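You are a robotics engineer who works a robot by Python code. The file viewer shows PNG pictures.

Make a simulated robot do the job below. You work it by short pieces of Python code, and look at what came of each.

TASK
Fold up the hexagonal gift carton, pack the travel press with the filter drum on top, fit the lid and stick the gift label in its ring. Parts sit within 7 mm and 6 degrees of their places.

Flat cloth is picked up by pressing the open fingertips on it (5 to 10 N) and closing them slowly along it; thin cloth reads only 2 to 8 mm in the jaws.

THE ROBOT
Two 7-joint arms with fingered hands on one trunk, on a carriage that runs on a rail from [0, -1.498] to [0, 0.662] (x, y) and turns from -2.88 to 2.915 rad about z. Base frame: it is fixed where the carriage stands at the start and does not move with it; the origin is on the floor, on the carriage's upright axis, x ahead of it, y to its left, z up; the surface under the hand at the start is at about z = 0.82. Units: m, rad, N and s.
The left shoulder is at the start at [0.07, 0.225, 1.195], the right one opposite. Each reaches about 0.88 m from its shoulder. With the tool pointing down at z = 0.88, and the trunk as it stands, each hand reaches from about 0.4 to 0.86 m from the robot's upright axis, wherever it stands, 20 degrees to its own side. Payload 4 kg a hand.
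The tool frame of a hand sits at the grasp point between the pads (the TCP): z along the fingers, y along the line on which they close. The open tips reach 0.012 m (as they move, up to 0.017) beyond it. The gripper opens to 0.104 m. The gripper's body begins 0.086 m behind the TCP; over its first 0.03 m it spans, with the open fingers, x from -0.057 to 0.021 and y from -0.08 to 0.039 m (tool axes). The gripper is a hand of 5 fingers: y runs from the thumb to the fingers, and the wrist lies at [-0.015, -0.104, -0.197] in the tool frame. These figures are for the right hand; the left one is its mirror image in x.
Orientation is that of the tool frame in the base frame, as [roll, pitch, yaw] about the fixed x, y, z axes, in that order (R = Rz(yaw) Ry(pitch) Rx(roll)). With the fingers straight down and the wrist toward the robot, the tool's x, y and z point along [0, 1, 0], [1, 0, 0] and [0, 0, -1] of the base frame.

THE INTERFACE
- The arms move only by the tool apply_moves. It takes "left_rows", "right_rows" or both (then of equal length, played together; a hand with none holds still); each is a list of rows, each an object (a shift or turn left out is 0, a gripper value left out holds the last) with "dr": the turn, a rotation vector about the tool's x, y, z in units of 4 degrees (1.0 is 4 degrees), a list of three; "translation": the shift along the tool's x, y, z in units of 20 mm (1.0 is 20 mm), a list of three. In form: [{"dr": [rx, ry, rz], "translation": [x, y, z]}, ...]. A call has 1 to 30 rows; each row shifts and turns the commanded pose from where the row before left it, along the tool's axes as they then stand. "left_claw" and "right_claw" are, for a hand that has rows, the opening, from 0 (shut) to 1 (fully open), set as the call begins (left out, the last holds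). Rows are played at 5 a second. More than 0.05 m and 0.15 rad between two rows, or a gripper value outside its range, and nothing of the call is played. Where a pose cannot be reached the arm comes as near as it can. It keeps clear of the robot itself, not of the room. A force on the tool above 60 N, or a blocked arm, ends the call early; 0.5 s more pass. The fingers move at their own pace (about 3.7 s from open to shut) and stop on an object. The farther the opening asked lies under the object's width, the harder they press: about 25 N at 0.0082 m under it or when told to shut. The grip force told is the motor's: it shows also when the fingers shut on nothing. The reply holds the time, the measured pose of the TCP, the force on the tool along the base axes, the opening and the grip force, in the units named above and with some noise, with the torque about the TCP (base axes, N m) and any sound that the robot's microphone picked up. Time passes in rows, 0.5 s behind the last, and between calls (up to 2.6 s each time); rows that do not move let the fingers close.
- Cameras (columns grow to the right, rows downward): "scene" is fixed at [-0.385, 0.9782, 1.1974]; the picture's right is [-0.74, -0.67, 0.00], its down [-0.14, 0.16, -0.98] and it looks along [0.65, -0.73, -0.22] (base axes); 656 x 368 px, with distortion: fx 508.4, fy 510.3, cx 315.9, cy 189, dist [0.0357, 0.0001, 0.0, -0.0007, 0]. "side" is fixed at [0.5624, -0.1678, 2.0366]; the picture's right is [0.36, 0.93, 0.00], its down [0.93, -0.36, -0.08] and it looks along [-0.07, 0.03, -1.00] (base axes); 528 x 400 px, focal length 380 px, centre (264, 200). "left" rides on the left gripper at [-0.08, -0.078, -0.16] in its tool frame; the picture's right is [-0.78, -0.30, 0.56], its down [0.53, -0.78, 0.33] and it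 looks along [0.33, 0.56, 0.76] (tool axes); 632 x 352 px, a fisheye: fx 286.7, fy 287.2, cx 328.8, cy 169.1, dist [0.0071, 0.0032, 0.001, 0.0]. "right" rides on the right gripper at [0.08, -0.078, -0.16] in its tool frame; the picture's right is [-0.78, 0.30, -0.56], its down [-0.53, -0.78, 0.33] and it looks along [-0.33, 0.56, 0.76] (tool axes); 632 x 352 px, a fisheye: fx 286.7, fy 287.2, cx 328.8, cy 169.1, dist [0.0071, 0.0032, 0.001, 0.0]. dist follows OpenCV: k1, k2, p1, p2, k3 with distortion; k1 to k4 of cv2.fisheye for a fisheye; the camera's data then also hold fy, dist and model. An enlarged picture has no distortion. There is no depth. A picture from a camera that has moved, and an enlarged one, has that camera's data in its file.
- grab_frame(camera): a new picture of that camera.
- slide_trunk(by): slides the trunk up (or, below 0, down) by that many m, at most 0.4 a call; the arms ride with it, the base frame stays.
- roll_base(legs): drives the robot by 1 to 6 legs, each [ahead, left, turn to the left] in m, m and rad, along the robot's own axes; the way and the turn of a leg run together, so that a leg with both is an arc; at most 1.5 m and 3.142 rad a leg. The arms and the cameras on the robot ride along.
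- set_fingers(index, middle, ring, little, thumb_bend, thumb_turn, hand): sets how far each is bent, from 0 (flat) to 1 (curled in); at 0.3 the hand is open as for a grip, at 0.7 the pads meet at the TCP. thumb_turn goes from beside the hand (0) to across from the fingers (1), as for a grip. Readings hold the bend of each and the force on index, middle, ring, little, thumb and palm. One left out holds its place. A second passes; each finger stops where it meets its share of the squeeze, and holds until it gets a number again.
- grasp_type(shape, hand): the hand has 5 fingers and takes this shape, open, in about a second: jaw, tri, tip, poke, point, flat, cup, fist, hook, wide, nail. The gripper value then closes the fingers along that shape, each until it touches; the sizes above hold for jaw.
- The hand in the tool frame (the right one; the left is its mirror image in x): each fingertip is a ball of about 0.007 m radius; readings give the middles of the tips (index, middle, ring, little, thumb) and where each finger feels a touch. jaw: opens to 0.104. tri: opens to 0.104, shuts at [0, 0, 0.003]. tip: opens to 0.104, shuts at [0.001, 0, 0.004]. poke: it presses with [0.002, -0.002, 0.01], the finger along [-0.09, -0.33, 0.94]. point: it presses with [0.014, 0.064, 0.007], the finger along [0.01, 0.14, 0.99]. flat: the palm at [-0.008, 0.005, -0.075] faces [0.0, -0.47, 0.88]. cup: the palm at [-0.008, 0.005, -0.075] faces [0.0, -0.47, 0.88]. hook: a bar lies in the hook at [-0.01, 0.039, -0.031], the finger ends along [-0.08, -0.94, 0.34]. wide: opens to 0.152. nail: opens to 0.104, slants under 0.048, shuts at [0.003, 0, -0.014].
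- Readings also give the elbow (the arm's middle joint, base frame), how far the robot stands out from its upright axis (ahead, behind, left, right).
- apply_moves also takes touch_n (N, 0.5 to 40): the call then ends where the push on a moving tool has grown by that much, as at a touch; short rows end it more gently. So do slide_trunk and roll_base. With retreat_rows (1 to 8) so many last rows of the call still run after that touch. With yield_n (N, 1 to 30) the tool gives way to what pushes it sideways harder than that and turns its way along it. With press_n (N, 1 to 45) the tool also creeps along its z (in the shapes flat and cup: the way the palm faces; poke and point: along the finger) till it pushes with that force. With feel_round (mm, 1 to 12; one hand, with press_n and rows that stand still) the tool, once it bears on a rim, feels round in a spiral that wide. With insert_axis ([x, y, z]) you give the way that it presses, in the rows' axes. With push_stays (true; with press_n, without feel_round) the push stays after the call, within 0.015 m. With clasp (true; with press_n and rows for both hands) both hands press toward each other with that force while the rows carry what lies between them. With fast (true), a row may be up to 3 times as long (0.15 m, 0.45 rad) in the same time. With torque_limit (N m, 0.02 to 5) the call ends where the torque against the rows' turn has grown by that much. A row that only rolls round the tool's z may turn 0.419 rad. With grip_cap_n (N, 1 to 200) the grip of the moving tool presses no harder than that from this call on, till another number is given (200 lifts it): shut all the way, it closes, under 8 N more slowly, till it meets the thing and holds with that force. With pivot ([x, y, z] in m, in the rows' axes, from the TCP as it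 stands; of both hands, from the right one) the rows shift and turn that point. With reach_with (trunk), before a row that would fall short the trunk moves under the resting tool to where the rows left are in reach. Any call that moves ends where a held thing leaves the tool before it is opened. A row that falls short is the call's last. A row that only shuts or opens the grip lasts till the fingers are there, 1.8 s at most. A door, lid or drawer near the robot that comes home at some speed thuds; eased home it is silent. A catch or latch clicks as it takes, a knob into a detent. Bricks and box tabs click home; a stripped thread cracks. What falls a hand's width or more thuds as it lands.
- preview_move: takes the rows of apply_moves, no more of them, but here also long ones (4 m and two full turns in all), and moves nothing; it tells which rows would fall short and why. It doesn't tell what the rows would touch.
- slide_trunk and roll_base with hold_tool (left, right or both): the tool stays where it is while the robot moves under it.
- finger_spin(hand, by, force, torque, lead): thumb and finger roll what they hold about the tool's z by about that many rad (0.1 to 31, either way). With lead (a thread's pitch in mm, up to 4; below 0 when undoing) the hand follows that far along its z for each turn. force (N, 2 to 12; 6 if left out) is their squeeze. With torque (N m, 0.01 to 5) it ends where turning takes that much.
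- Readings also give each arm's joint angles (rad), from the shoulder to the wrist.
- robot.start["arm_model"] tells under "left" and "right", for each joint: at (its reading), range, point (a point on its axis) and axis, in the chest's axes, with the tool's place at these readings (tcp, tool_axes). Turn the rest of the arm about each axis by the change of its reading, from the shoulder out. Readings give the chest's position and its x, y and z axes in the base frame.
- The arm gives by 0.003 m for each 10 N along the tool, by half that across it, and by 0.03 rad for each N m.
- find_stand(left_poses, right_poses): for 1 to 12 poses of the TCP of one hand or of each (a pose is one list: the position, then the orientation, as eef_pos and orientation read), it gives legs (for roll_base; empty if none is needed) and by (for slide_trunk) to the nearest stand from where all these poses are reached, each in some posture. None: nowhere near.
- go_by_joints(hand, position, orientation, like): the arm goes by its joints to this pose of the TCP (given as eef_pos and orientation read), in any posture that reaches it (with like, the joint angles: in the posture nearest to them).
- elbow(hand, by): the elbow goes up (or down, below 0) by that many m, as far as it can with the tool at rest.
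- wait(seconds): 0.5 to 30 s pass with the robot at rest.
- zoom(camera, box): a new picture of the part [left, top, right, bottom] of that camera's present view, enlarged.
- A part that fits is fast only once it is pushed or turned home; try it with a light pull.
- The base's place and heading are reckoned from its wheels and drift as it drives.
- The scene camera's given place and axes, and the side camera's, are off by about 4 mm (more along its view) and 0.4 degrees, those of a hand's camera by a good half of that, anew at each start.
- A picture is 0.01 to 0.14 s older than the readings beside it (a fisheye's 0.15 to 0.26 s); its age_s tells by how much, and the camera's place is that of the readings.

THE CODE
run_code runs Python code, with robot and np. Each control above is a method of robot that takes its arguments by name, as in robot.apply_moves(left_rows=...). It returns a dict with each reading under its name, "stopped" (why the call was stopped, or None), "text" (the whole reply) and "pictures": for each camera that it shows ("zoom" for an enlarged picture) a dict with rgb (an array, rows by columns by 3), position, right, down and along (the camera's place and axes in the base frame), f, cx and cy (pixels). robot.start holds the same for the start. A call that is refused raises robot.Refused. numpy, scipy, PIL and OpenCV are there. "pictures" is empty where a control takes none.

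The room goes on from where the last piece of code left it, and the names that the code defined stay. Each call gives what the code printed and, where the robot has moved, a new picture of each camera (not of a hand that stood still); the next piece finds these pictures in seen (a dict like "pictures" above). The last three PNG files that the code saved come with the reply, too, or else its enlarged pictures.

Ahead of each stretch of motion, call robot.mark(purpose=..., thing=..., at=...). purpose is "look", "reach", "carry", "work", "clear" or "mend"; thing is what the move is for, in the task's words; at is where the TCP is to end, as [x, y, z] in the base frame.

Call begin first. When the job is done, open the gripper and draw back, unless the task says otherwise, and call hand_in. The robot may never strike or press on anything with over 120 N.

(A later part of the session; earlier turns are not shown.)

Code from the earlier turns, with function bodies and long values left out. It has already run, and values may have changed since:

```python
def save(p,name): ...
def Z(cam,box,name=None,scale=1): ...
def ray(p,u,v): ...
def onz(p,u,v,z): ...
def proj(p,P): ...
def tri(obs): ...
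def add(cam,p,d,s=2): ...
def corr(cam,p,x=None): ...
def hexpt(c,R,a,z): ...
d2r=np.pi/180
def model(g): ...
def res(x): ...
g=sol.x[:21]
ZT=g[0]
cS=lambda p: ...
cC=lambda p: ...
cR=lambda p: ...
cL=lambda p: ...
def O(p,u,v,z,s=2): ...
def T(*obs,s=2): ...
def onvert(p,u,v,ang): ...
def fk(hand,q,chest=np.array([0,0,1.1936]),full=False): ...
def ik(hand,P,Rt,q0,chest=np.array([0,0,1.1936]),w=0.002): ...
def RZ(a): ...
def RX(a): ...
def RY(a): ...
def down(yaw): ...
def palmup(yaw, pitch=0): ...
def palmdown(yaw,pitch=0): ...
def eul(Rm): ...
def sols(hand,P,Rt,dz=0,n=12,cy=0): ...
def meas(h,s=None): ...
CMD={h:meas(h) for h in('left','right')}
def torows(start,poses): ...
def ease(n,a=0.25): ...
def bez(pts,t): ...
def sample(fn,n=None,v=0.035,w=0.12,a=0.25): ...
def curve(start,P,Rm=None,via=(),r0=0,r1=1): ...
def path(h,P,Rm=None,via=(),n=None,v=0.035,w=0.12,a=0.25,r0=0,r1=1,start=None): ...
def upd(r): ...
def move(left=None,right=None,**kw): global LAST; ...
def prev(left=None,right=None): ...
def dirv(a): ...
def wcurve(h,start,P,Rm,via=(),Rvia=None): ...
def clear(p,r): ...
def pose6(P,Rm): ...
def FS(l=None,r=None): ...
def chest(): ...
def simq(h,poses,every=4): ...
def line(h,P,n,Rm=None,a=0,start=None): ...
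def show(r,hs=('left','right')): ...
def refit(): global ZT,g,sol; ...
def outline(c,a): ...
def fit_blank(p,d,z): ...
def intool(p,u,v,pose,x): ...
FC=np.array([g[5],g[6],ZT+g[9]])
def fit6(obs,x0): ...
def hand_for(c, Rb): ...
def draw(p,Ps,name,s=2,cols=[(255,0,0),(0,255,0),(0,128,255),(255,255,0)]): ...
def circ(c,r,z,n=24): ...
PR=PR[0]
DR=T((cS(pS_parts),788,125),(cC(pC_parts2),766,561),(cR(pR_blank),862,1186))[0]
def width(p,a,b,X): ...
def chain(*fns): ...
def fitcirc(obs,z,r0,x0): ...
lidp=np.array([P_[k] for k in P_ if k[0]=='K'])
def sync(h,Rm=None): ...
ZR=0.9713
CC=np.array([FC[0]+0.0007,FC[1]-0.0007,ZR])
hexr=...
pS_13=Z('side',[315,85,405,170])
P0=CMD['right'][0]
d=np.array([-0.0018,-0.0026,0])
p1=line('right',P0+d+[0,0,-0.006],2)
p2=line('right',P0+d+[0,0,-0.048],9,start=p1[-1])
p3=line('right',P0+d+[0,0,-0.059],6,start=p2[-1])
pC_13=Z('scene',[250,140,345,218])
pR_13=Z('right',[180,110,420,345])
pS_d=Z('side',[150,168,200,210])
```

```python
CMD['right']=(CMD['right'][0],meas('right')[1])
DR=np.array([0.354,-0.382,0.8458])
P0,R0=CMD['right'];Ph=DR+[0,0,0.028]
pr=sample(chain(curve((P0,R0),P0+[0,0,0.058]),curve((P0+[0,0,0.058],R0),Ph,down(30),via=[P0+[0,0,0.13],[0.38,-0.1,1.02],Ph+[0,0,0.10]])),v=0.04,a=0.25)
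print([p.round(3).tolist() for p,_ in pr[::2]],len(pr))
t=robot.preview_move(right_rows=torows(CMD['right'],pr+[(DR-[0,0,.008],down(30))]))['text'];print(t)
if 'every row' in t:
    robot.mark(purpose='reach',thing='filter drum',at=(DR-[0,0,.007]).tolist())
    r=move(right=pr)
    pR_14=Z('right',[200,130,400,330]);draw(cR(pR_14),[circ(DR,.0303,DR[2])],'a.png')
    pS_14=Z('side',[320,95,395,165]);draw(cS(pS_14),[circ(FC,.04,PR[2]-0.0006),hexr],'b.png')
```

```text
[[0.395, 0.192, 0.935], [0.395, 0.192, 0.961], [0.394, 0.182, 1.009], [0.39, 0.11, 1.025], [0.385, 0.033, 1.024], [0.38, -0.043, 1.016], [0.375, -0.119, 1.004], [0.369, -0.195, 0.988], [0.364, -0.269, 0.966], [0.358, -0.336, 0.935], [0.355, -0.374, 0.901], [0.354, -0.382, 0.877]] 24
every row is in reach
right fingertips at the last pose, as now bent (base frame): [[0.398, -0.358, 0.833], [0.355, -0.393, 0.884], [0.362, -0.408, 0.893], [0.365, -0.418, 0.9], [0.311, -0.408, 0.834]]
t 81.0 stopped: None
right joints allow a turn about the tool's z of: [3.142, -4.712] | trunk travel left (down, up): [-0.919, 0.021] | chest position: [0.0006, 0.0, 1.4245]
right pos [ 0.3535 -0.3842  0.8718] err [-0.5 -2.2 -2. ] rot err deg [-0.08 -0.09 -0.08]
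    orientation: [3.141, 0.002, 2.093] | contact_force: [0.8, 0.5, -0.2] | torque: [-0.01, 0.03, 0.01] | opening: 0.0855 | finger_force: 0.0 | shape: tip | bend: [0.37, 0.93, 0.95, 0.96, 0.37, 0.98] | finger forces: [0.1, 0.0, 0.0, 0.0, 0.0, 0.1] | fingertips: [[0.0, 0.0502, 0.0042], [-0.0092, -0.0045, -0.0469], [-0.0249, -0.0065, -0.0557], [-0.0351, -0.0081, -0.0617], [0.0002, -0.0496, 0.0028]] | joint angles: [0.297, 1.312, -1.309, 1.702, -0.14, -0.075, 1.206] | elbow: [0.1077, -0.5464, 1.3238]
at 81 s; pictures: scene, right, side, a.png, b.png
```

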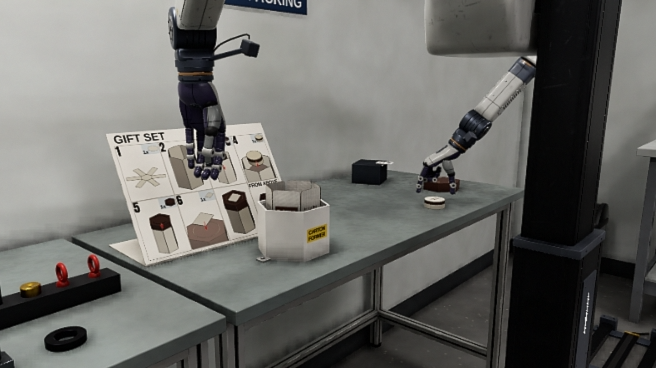

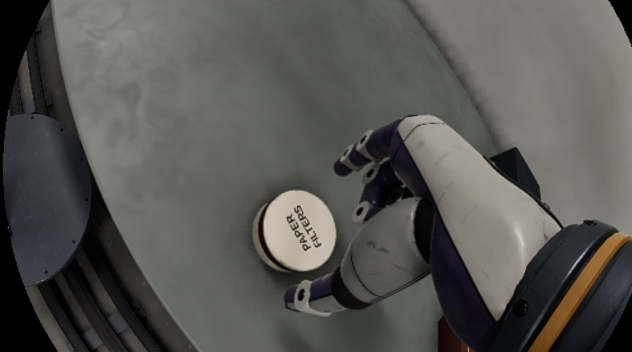

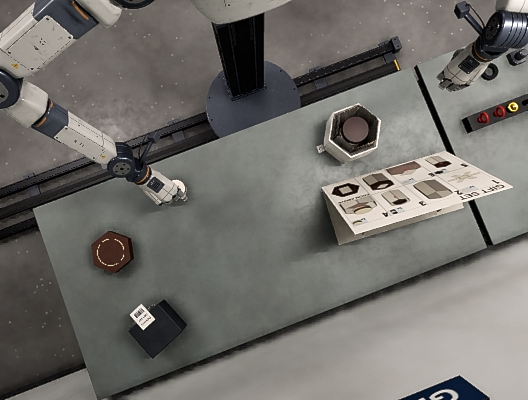

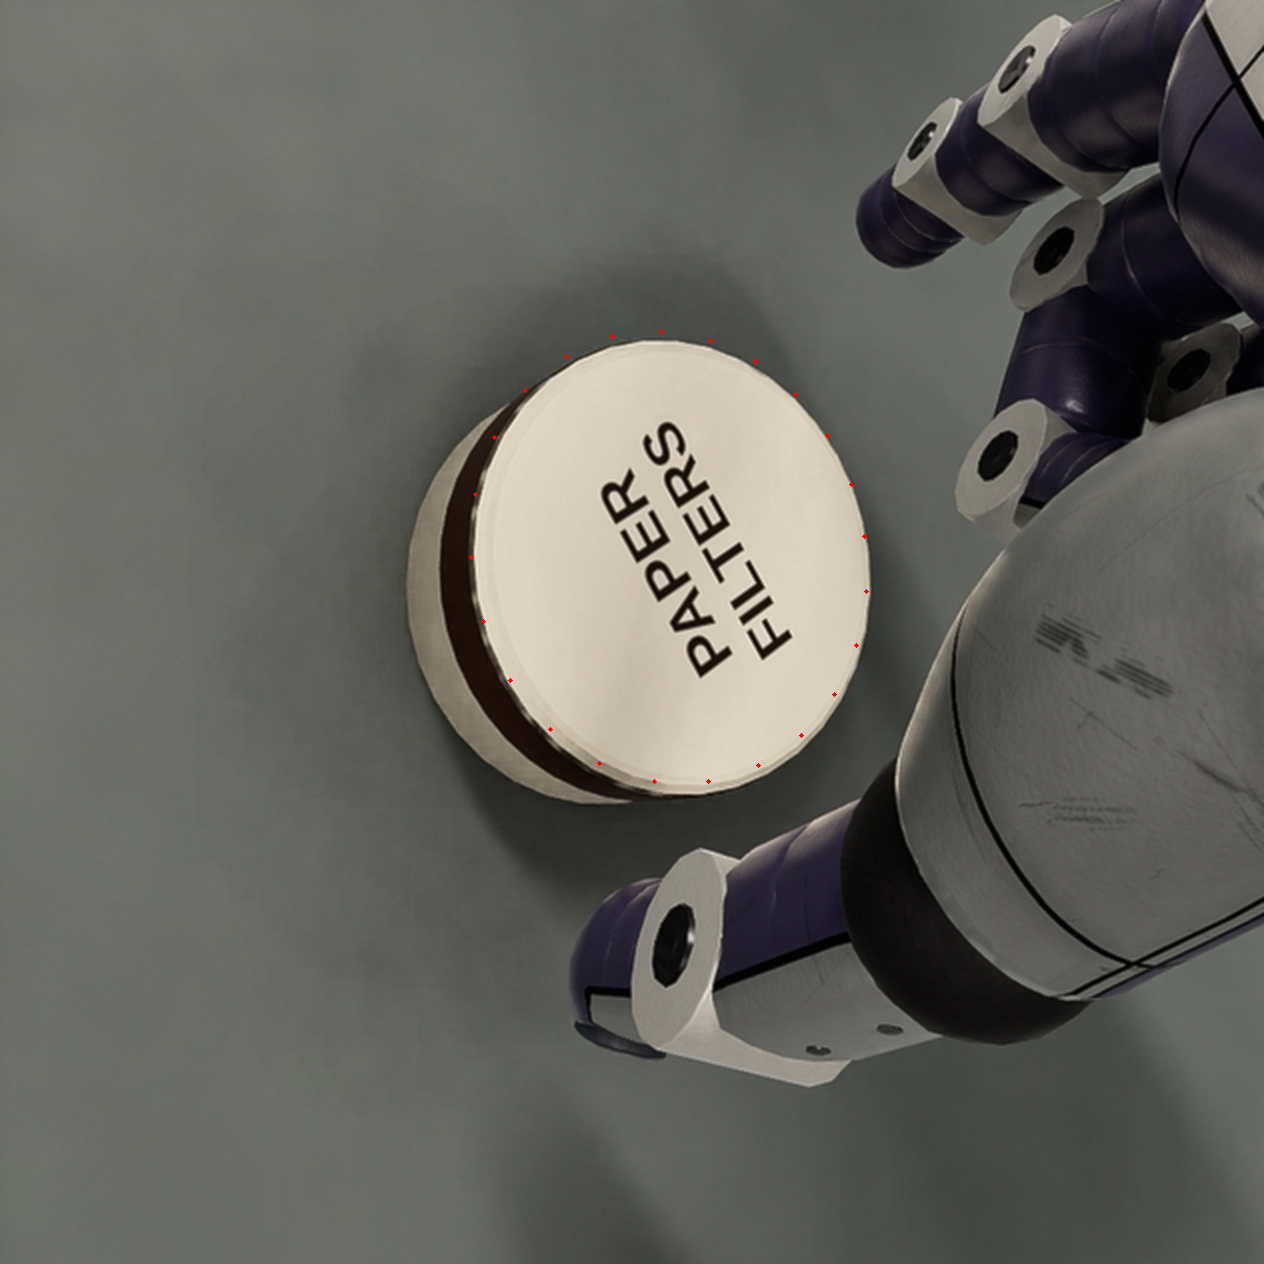

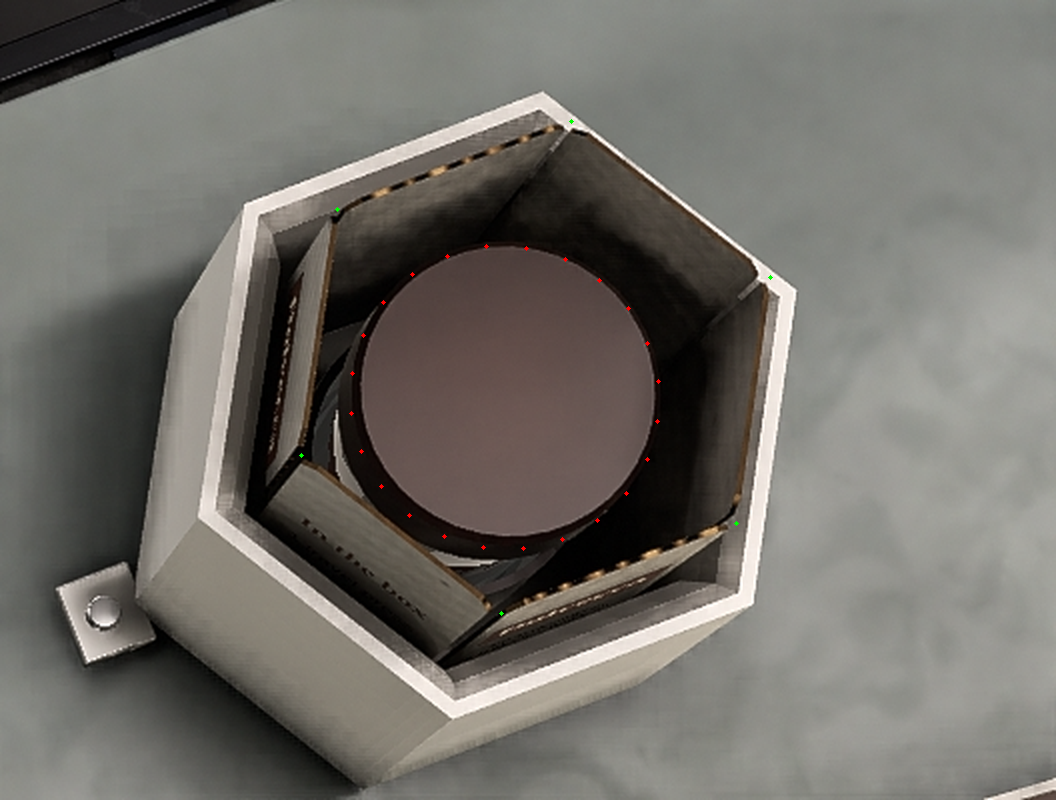

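```python
sync('right')
Pg=np.array([0.3535,-0.3833,0.8388])
r=move(right=path('right',Pg,n=5),right_claw=0.7)
r=move(right=[CMD['right']]*2,right_claw=0,grip_cap_n=9)
zgrab=meas('right')[0][2]
if min(r['right_finger forces'][0],r['right_finger forces'][4])>5 and r['right_opening']>0.052:
    P0=CMD['right'][0];Pt=np.array([FC[0]+0.002,FC[1],1.002])
    pr=path('right',Pt,via=[P0+[0,0,0.13],[0.38,-0.1,1.04],Pt+[0,-0.01,0.045]],v=0.04,a=0.25)
    print([p.round(3).tolist() for p,_ in pr[::2]],len(pr))
    t=robot.preview_move(right_rows=torows(CMD['right'],pr+[(Pt-[0,0,.05],pr[-1][1])]))['text'];print(t)
    if 'every row' in t:
        robot.mark(purpose='carry',thing='filter drum',at=[float(FC[0]),float(FC[1]),0.957])
        r=move(right=pr)
        zt_=meas('right')[0][2]+0.8458-zgrab
        pR_14=Z('right',[180,110,420,345]);draw(cR(pR_14),[circ(FC,.0303,zt_),hexr],'a.png',1.5)
        pC_14=Z('scene',[250,140,345,218]);draw(cC(pC_14),[circ(FC,.0303,zt_),hexr],'b.png')
        print(meas('right')[0]-FC)
```

```text
t 82.4 stopped: None
right joints allow a turn about the tool's z of: [3.491, -4.712] | trunk travel left (down, up): [-0.919, 0.021] | chest position: [0.0006, -0.0001, 1.4245]
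right pos [ 0.353  -0.3827  0.8401] err [-0.5  0.6  1.3] rot err deg [-0.08 -0.09 -0.08]
    orientation: [3.141, 0.002, 2.093] | contact_force: [0.1, -0.1, 0.3] | torque: [0.0, -0.01, 0.0] | opening: 0.0718 | finger_force: 0.0 | shape: tip | bend: [0.42, 0.93, 0.95, 0.96, 0.42, 1.0] | finger forces: [0.0, 0.1, 0.0, 0.0, 0.1, 0.0] | fingertips: [[-0.0002, 0.0434, 0.0043], [-0.0092, -0.0045, -0.0469], [-0.0245, -0.0072, -0.0549], [-0.0351, -0.0081, -0.0617], [-0.0001, -0.0436, 0.0027]] | joint angles: [0.208, 1.225, -1.223, 1.6, -0.18, -0.049, 1.196] | elbow: [0.1038, -0.5378, 1.2964]
t 84.1 stopped: None
right joints allow a turn about the tool's z of: [3.491, -4.712] | trunk travel left (down, up): [-0.919, 0.021] | chest position: [0.0006, -0.0001, 1.4245]
right pos [ 0.3532 -0.3828  0.8402] err [-0.3  0.5  1.4] rot err deg [-0.08 -0.09 -0.08]
    orientation: [3.141, 0.002, 2.093] | contact_force: [-0.4, 0.2, -0.1] | mean force: [-0.07, 0.02, 0.0] | torque: [0.01, -0.02, 0.02] | opening: 0.0529 | finger_force: 8.8 | shape: tip | bend: [0.49, 0.98, 0.99, 1.0, 0.5, 1.0] | finger forces: [8.8, 0.1, 0.0, 0.1, 8.8, 0.1] | fingertips: [[0.0004, 0.033, 0.0035], [-0.0092, -0.0041, -0.0539], [-0.0258, -0.0072, -0.0617], [-0.0359, -0.0072, -0.0665], [-0.0002, -0.0351, 0.0028]] | touch: [[-0.0001, 0.0296, 0.0045], -, -, -, [0.0007, -0.0296, 0.0031]] | joint angles: [0.208, 1.225, -1.223, 1.6, -0.18, -0.049, 1.196] | elbow: [0.1038, -0.5378, 1.2964]
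[[0.354, -0.383, 0.842], [0.354, -0.377, 0.87], [0.357, -0.342, 0.915], [0.363, -0.275, 0.956], [0.369, -0.202, 0.984], [0.375, -0.125, 1.004], [0.381, -0.048, 1.017], [0.386, 0.031, 1.025], [0.391, 0.109, 1.026], [0.395, 0.166, 1.019], [0.396, 0.191, 1.005]] 22
every row is in reach
right fingertips at the last pose, as now bent (base frame): [[0.424, 0.209, 0.95], [0.397, 0.183, 1.008], [0.402, 0.167, 1.016], [0.408, 0.158, 1.021], [0.365, 0.175, 0.951]]
t 88.9 stopped: None
right joints allow a turn about the tool's z of: [0.524, -2.269] | trunk travel left (down, up): [-0.919, 0.021] | chest position: [0.0003, 0.0008, 1.4259]
right pos [0.3939 0.1938 1.0033] err [-2.1  1.9  1.3] rot err deg [-0.18 -0.14 -0.08]
    orientation: [3.141, 0.004, 2.093] | contact_force: [-0.9, -1.2, -0.5] | torque: [-0.02, 0.01, 0.01] | opening: 0.0529 | finger_force: 9.0 | shape: tip | bend: [0.49, 1.0, 1.0, 1.0, 0.5, 1.0] | finger forces: [8.7, 0.0, 0.0, 0.1, 8.7, 0.0] | fingertips: [[0.0004, 0.033, 0.0035], [-0.0087, -0.0024, -0.059], [-0.0248, -0.0035, -0.0669], [-0.037, -0.0062, -0.0706], [-0.0002, -0.0351, 0.0028]] | touch: [[-0.0006, 0.029, 0.0032], -, -, -, [0.0004, -0.03, 0.0025]] | joint angles: [0.813, -0.038, -1.562, 1.627, 0.229, -1.361, 1.152] | elbow: [0.3176, -0.192, 1.192]
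[-0.0001  0.0019  0.0729]
at 89 s; pictures: scene, right, side, a.png, b.png
```

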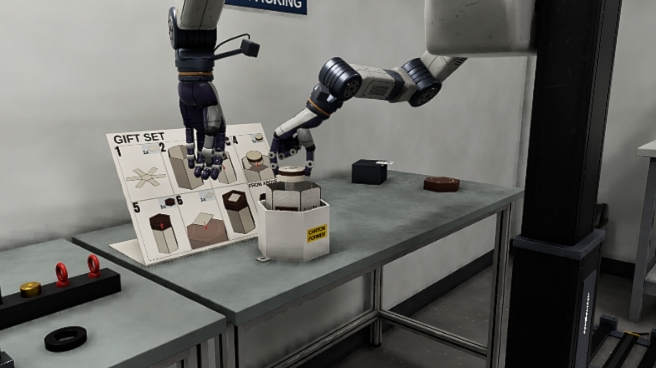

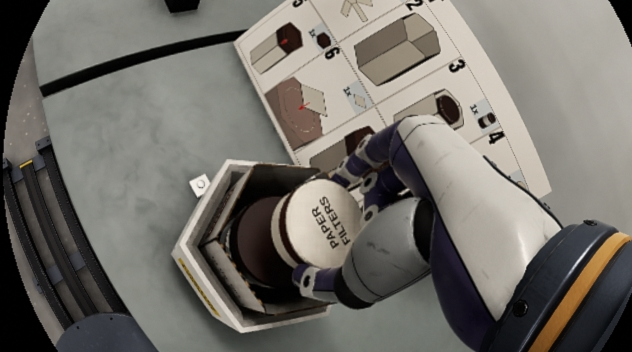

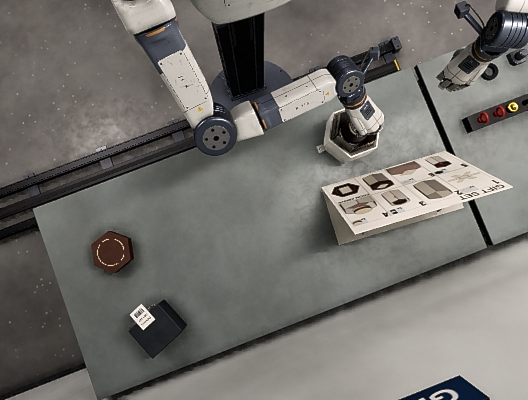

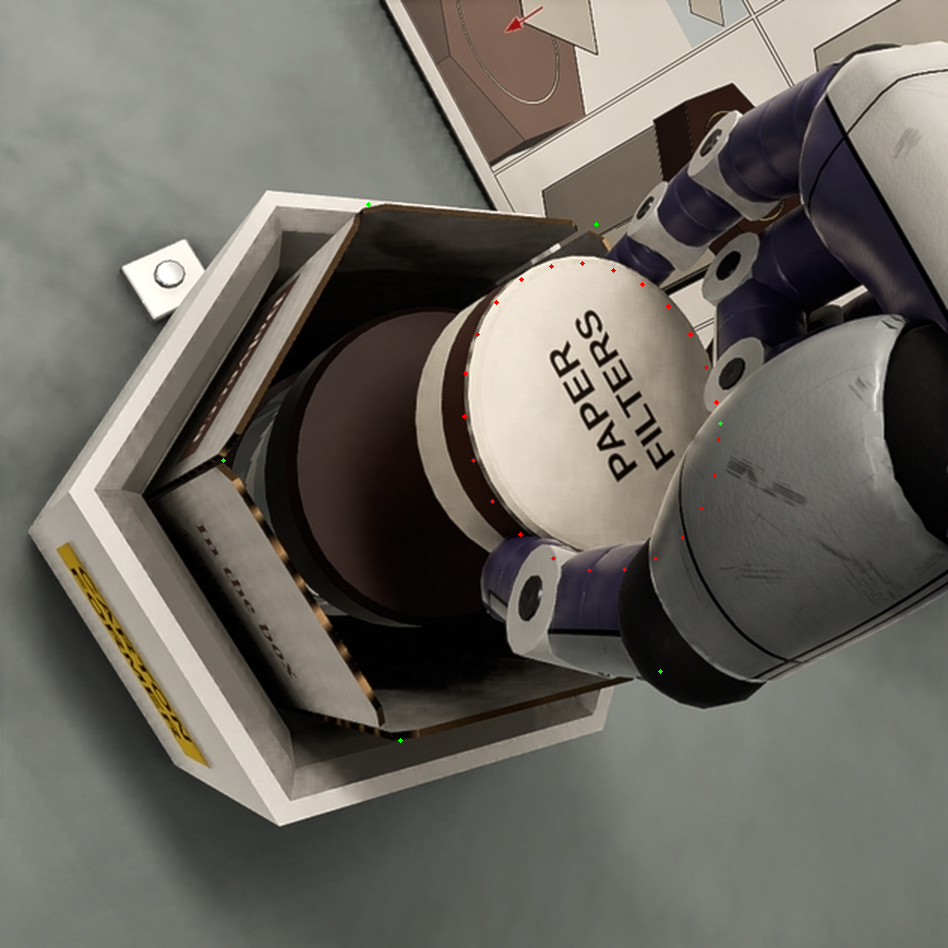

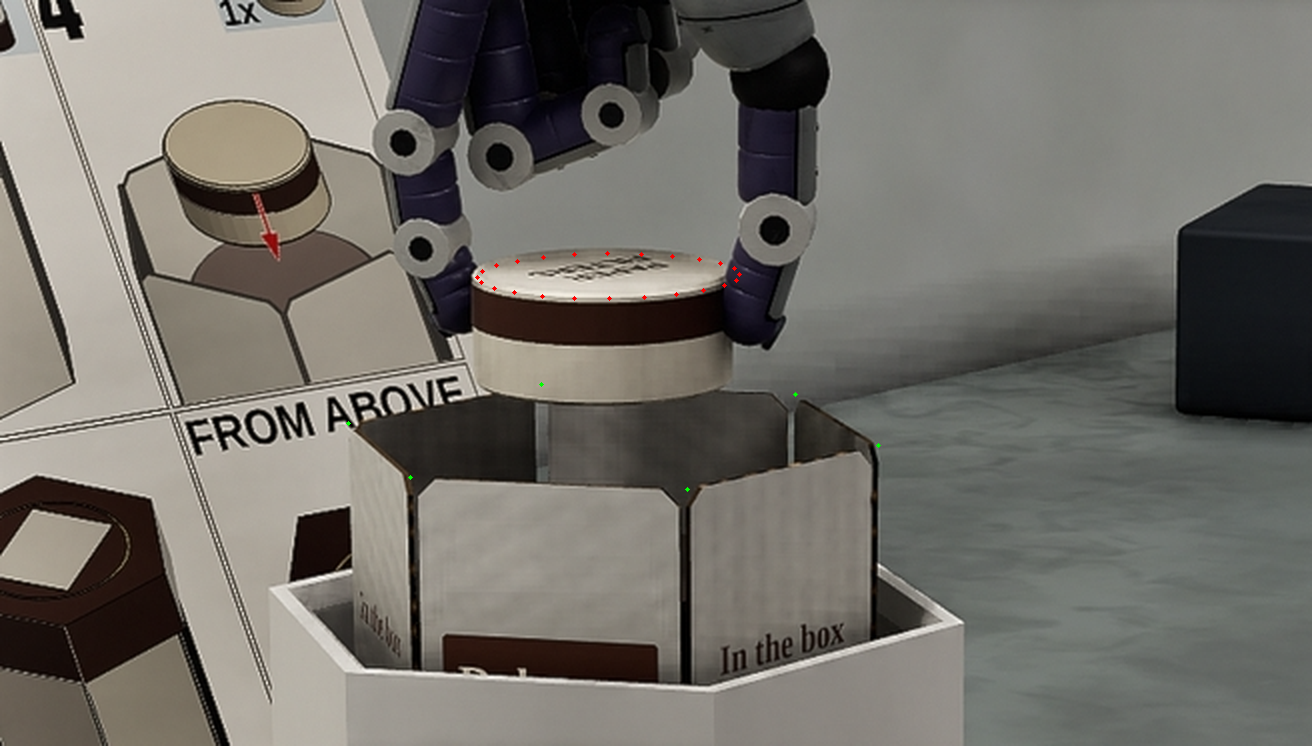

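```python
P0=CMD['right'][0];d=np.array([-0.0012,-0.0012,0])
p1=line('right',P0+d+[0,0,-0.039],8);p2=line('right',P0+d+[0,0,-0.05],6,start=p1[-1])
r=move(right=p1+p2,touch_n=2.5)
print(meas('right')[0]-FC, 'expected z',zgrab+PR[2]+0.0014-ZT)
if r['stopped'] and abs(meas('right')[0][2]-(zgrab+PR[2]+0.0014-ZT))<0.003:
    robot.mark(purpose='clear',thing='filter drum',at=(CC+[0,0,0.04]).tolist())
    r=move(right=[CMD['right']]*2,right_claw=0.7)
pR_14=Z('right',[180,110,420,345]);draw(cR(pR_14),[circ(FC,.0303,0.9644),hexr],'a.png',1.5)
pS_l=Z('side',[82,222,142,282]);draw(cS(pS_l),[lidp],'b.png',1.5)
```

```text
t 92.1 stopped: stopped in row 14 (right hand): the force on the tool changed by as much as was asked; the commanded pose now lies on the row's line, as far along as the tool got
right joints allow a turn about the tool's z of: [0.524, -2.094] | trunk travel left (down, up): [-0.919, 0.021] | chest position: [0.0003, 0.001, 1.4255]
right pos [0.3958 0.1921 0.959 ] err [0. 0. 0.] rot err deg [0. 0. 0.]
    orientation: [3.141, 0.002, 2.093] | contact_force: [0.3, -0.4, 0.5] | torque: [0.0, 0.01, -0.01] | opening: 0.0526 | finger_force: 9.1 | shape: tip | bend: [0.49, 1.0, 1.0, 1.0, 0.5, 1.0] | finger forces: [8.9, 0.0, 0.0, 0.0, 8.9, 0.1] | fingertips: [[0.0004, 0.033, 0.0035], [-0.0087, -0.0024, -0.059], [-0.0248, -0.0035, -0.0669], [-0.037, -0.0062, -0.0706], [-0.001, -0.0352, 0.0031]] | touch: [[-0.0003, 0.0294, 0.004], -, -, -, [-0.0011, -0.0303, 0.0024]] | joint angles: [0.768, -0.037, -1.606, 1.531, 0.178, -1.257, 1.175] | elbow: [0.3047, -0.1943, 1.1815]
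[0.0018 0.0002 0.0286] expected z 0.9588666302848343
t 93.6 stopped: None
right joints allow a turn about the tool's z of: [0.524, -2.094] | trunk travel left (down, up): [-0.919, 0.021] | chest position: [0.0003, 0.001, 1.4255]
right pos [0.3956 0.1923 0.9581] err [-0.2  0.2 -0.9] rot err deg [0. 0. 0.]
    orientation: [3.141, 0.002, 2.093] | contact_force: [-0.4, 0.2, -0.3] | mean force: [0.12, -0.27, 0.43] | torque: [0.0, -0.04, 0.0] | opening: 0.0741 | finger_force: 0.0 | shape: tip | bend: [0.41, 0.93, 0.95, 0.97, 0.42, 1.0] | finger forces: [0.0, 0.1, 0.1, 0.0, 0.0, 0.0] | fingertips: [[0.0, 0.0443, 0.0044], [-0.0092, -0.0032, -0.0465], [-0.0249, -0.0074, -0.0559], [-0.0357, -0.0081, -0.0628], [-0.0001, -0.0443, 0.0027]] | joint angles: [0.766, -0.037, -1.606, 1.529, 0.176, -1.255, 1.175] | elbow: [0.3047, -0.1943, 1.1815]
at 94 s; pictures: scene, right, side, a.png, b.png
```

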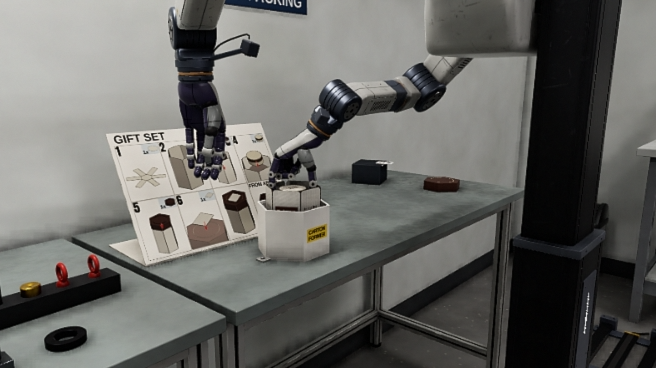

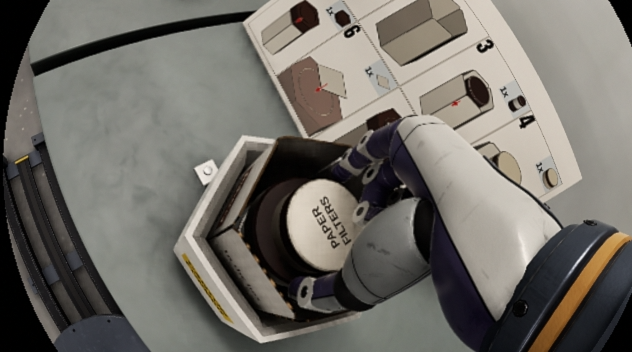

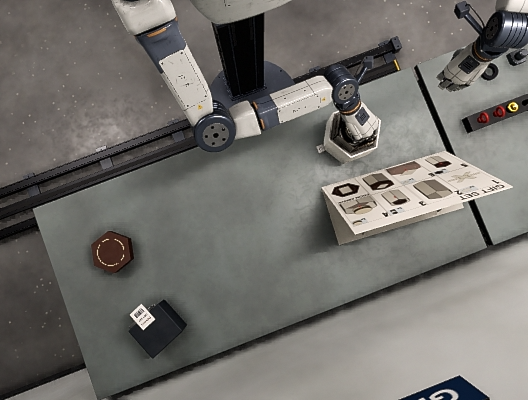

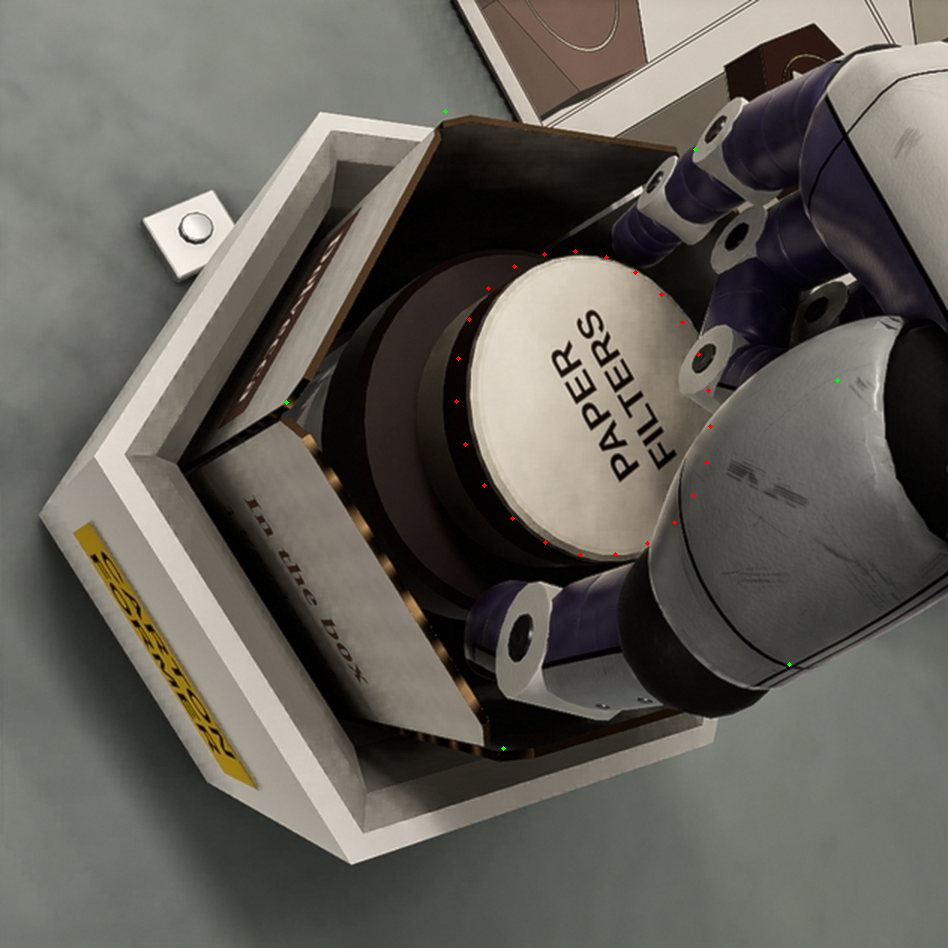

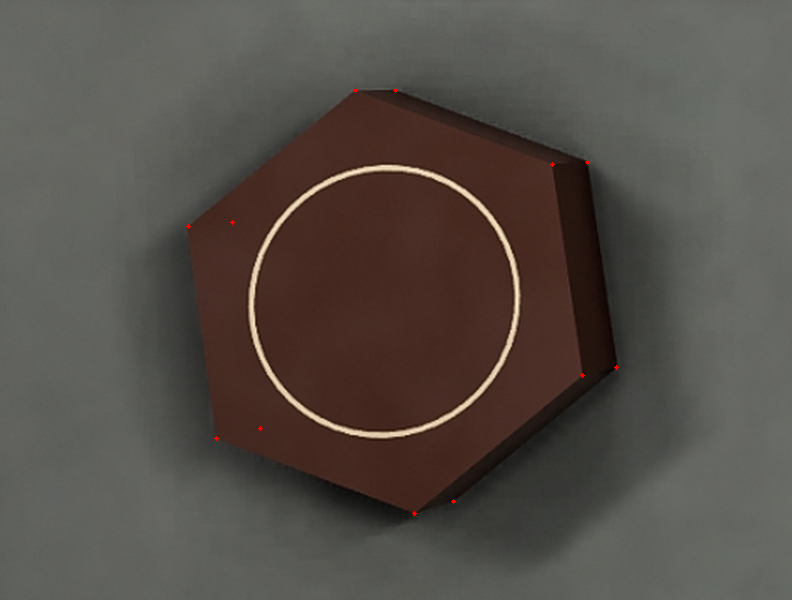

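```python
KC=np.array([g[10],g[11],ZT+g[14]]);kyaw=15+g[13]/d2r-60;print(KC,kyaw)
CMD['right']=(CMD['right'][0],meas('right')[1])
P0,R0=CMD['right'];Ph=KC+[0,0,0.03]+down(kyaw)@[0.005,0,0]
pr=sample(chain(curve((P0,R0),P0+[0,0,0.032]),curve((P0+[0,0,0.032],R0),Ph,down(kyaw),via=[P0+[0,0,0.09],[0.44,-0.2,1.02],Ph+[0,0,0.10]],r0=0.1,r1=0.9)),v=0.046,a=0.22)
print([p.round(3).tolist() for p,_ in pr[::2]],len(pr))
t=robot.preview_move(right_rows=torows(CMD['right'],pr+[(Ph-[0,0,.045],down(kyaw))]))['text'];print(t)
if 'every row' in t:
    robot.mark(purpose='reach',thing='lid',at=(Ph-[0,0,.042]).tolist())
    r=move(right=pr,right_claw=1.0)
    r=upd(robot.grasp_type(shape='wide',hand='right'));show(r,['right'])
    pR_15=Z('right',[180,100,420,345]);draw(cR(pR_15),[lidp],'a.png')
    pS_15=Z('side',[320,95,395,165]);draw(cS(pS_15),[circ(FC,.0303,0.9644),hexr],'b.png')
    pC_15=Z('scene',[400,125,490,205]);draw(cC(pC_15),[lidp],'c.png')
```

```text
[ 0.4678 -0.6368  0.8518] -41.330859317289445
[[0.396, 0.192, 0.963], [0.396, 0.192, 0.994], [0.402, 0.139, 1.016], [0.411, 0.052, 1.021], [0.419, -0.037, 1.02], [0.428, -0.126, 1.015], [0.436, -0.215, 1.007], [0.444, -0.303, 0.997], [0.452, -0.391, 0.984], [0.459, -0.479, 0.967], [0.466, -0.563, 0.942], [0.47, -0.617, 0.912], [0.471, -0.633, 0.886]] 26
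every row is in reach
right fingertips at the last pose, as now bent (base frame): [[0.504, -0.663, 0.831], [0.462, -0.638, 0.882], [0.449, -0.648, 0.891], [0.441, -0.656, 0.898], [0.437, -0.604, 0.832]]
t 99.3 stopped: None
right joints allow a turn about the tool's z of: [1.571, -0.349] | trunk travel left (down, up): [-0.919, 0.021] | chest position: [0.0003, -0.0002, 1.4239]
right pos [ 0.4696 -0.6338  0.8807] err [-1.5 -0.8 -1.1] rot err deg [ 0.43 -0.03  0.15]
    orientation: [-3.137, -0.006, 0.852] | contact_force: [0.7, -0.2, -0.1] | torque: [0.0, 0.03, 0.01] | opening: 0.0987 | finger_force: 0.2 | shape: tip | bend: [0.3, 0.93, 0.95, 0.97, 0.34, 0.99] | finger forces: [0.0, 0.1, 0.1, 0.0, 0.0, 0.1] | fingertips: [[0.0, 0.0579, 0.0023], [-0.0092, -0.0032, -0.0465], [-0.0253, -0.0067, -0.0551], [-0.0367, -0.0082, -0.0622], [-0.0001, -0.0601, 0.0017]] | joint angles: [0.585, 1.173, -1.337, 1.098, 0.586, -0.417, 1.44] | elbow: [0.1561, -0.5337, 1.3019]
t 100.2 stopped: None
trunk travel left (down, up): [-0.919, 0.021] | chest position: [0.0002, -0.0002, 1.4239]
right pos [ 0.4698 -0.6338  0.8807] err [-1.3 -0.8 -1.1] rot err deg [ 0.48 -0.07  0.15]
    orientation: [-3.137, -0.007, 0.852] | contact_force: [0.2, 0.7, 0.1] | torque: [-0.01, -0.02, -0.03] | opening: 0.1507 | finger_force: 0.1 | shape: wide | bend: [0.15, 0.2, 0.21, 0.16, 0.0, 1.0] | finger forces: [0.0, 0.0, 0.0, 0.0, 0.0, 0.0] | fingertips: [[0.0056, 0.0827, -0.0137], [-0.0114, 0.0766, -0.0113], [-0.0284, 0.0736, -0.0114], [-0.0474, 0.0677, -0.0272], [-0.0012, -0.0836, -0.0141]] | joint angles: [0.585, 1.171, -1.337, 1.098, 0.585, -0.417, 1.44] | elbow: [0.1561, -0.5337, 1.3019]
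at 100 s; pictures: scene, right, side, a.png, b.png, c.png
```

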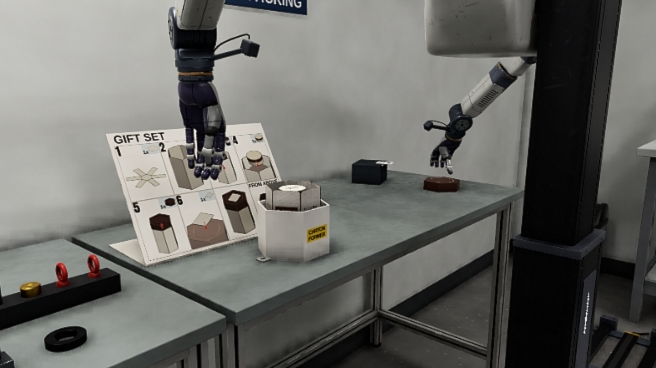

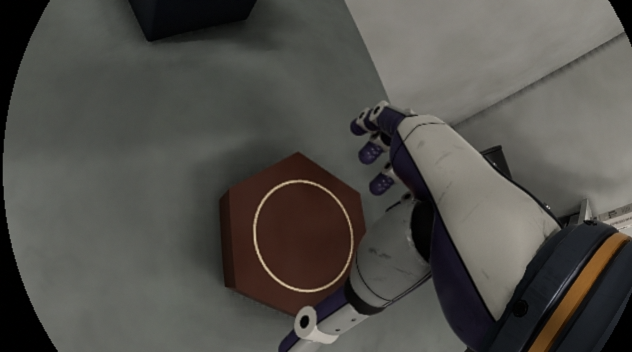

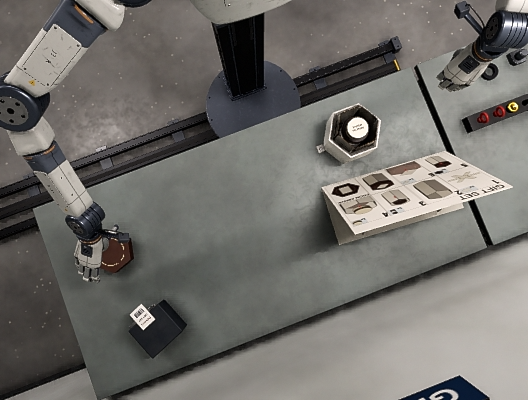

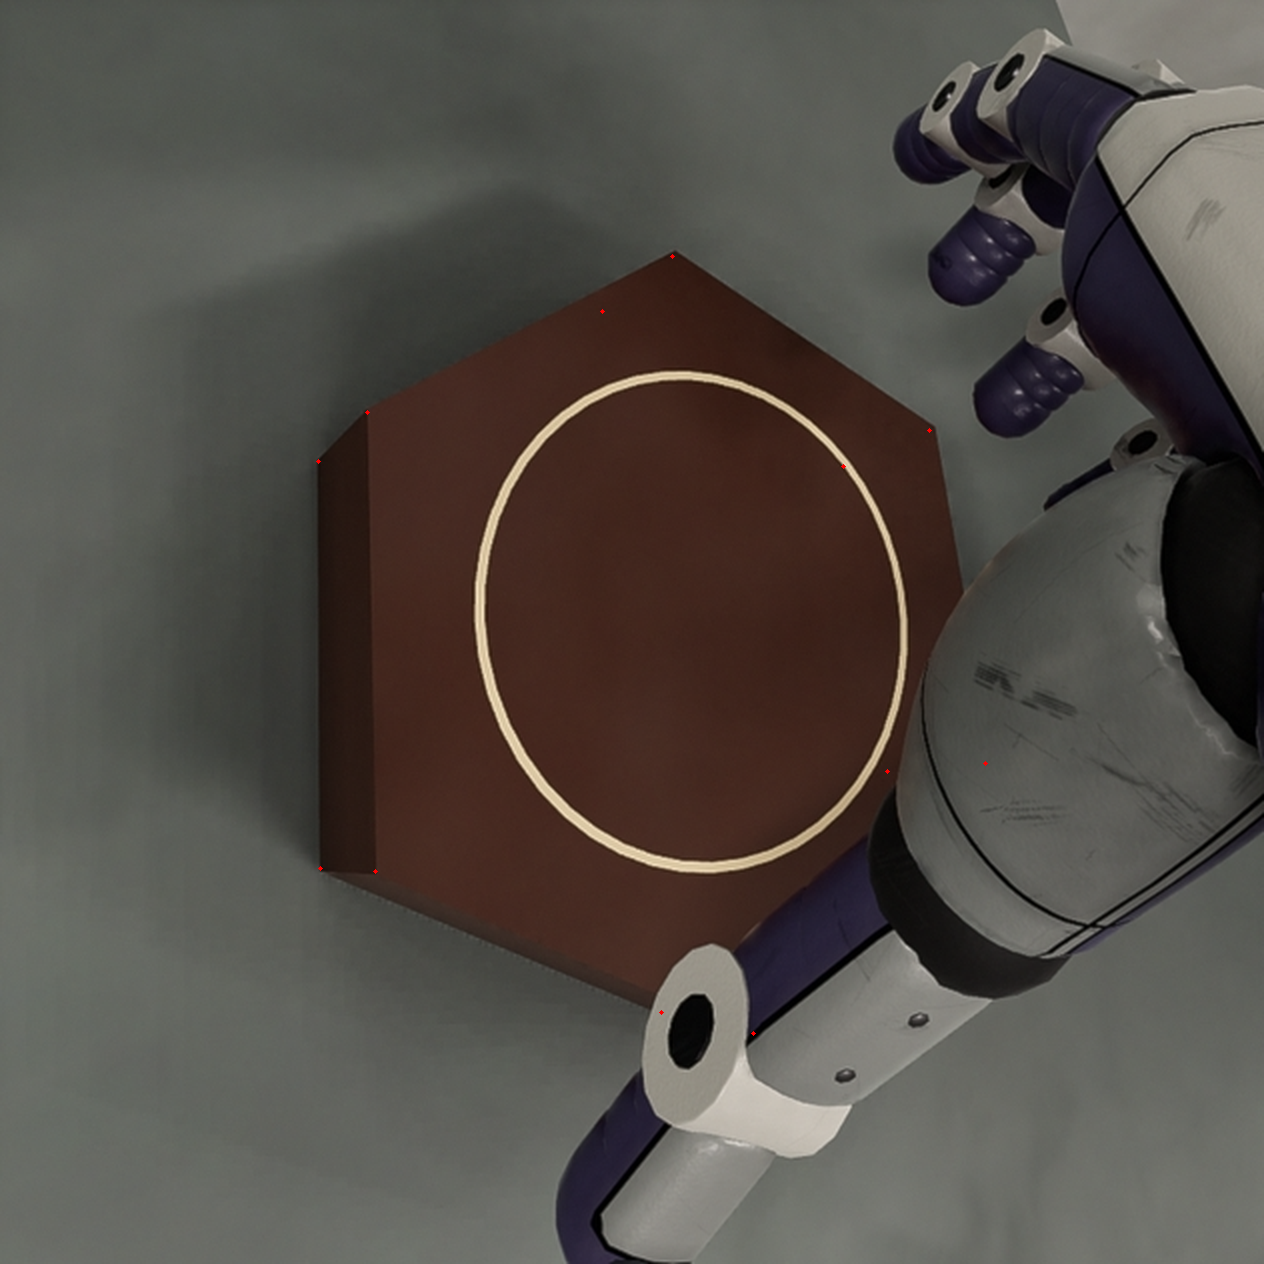

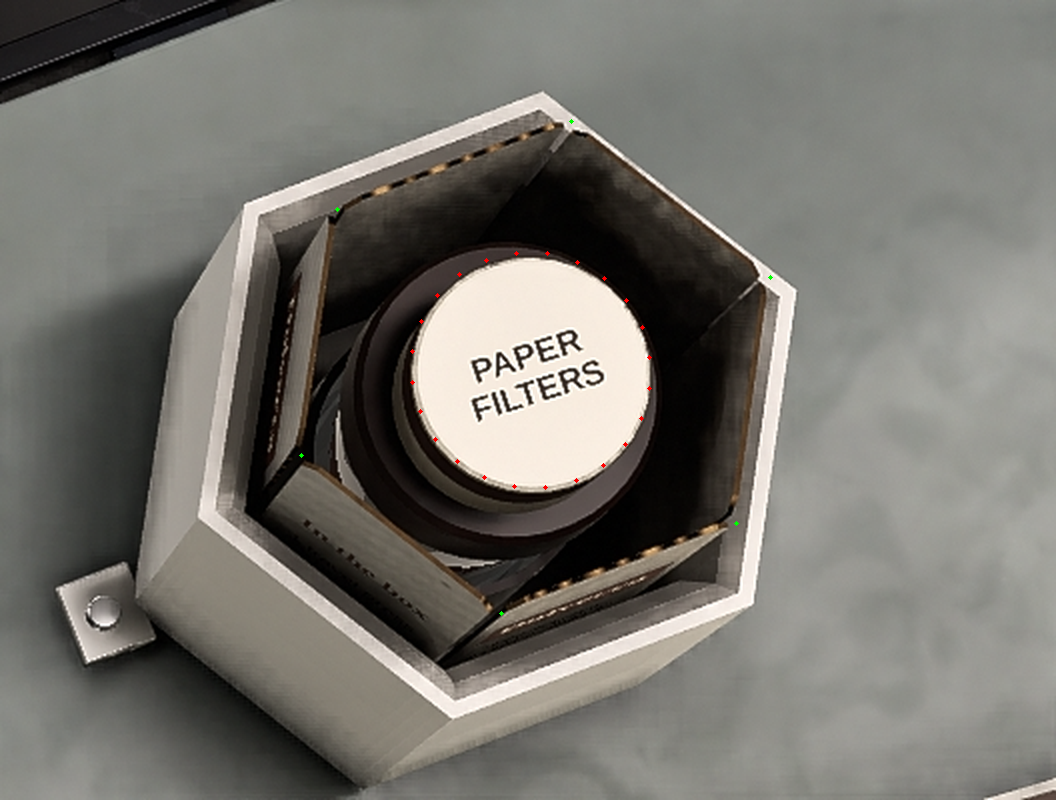

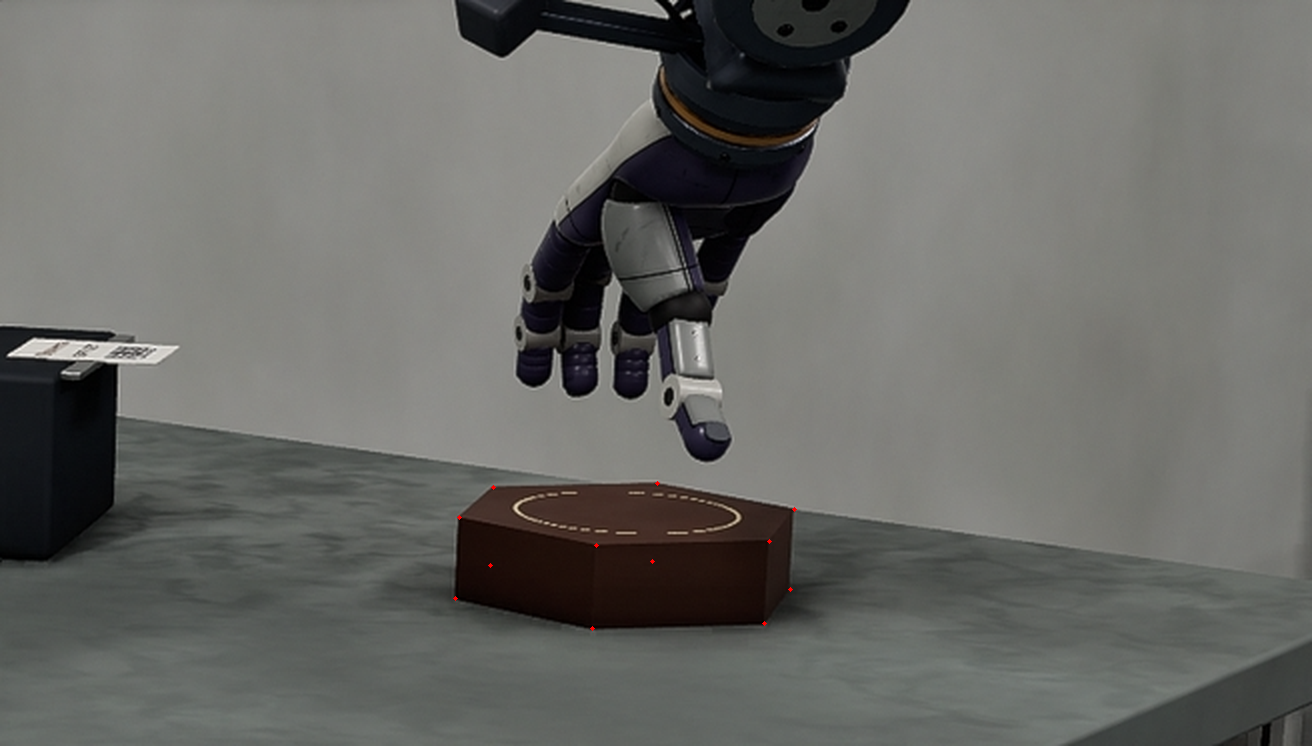

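```python
sync('right',meas('right')[1])
Pg=KC+[0,0,-0.016]+down(kyaw)@[0.005,0.0004,0]
r=move(right=path('right',Pg,down(kyaw),n=6),right_claw=0.84)
pC_15=Z('scene',[410,150,475,200]);draw(cC(pC_15),[lidp],'c.png')
pR_15=Z('right',[180,90,440,345]);draw(cR(pR_15),[lidp],'a.png',1.5)
```

```text
t 101.8 stopped: None
right joints allow a turn about the tool's z of: [1.222, -0.873] | trunk travel left (down, up): [-0.919, 0.021] | chest position: [0.0001, -0.0002, 1.4239]
right pos [ 0.4723 -0.6335  0.8362] err [ 0.9 -0.2  0.4] rot err deg [-0.15  0.01  0.2 ]
    orientation: [3.14, 0.002, 0.853] | contact_force: [-0.2, 0.6, 0.8] | torque: [-0.02, 0.0, 0.02] | opening: 0.1262 | finger_force: 0.1 | shape: wide | bend: [0.23, 0.24, 0.22, 0.14, 0.0, 1.0] | finger forces: [0.0, 0.0, 0.1, 0.0, 0.1, 0.0] | fingertips: [[0.0057, 0.0708, -0.0038], [-0.0109, 0.0701, -0.0031], [-0.0266, 0.0702, -0.0072], [-0.0435, 0.0691, -0.0276], [-0.0003, -0.0706, -0.005]] | joint angles: [0.55, 1.037, -1.323, 0.897, 0.545, -0.337, 1.443] | elbow: [0.1737, -0.5091, 1.2665]
at 102 s; pictures: scene, right, side, c.png, a.png
```

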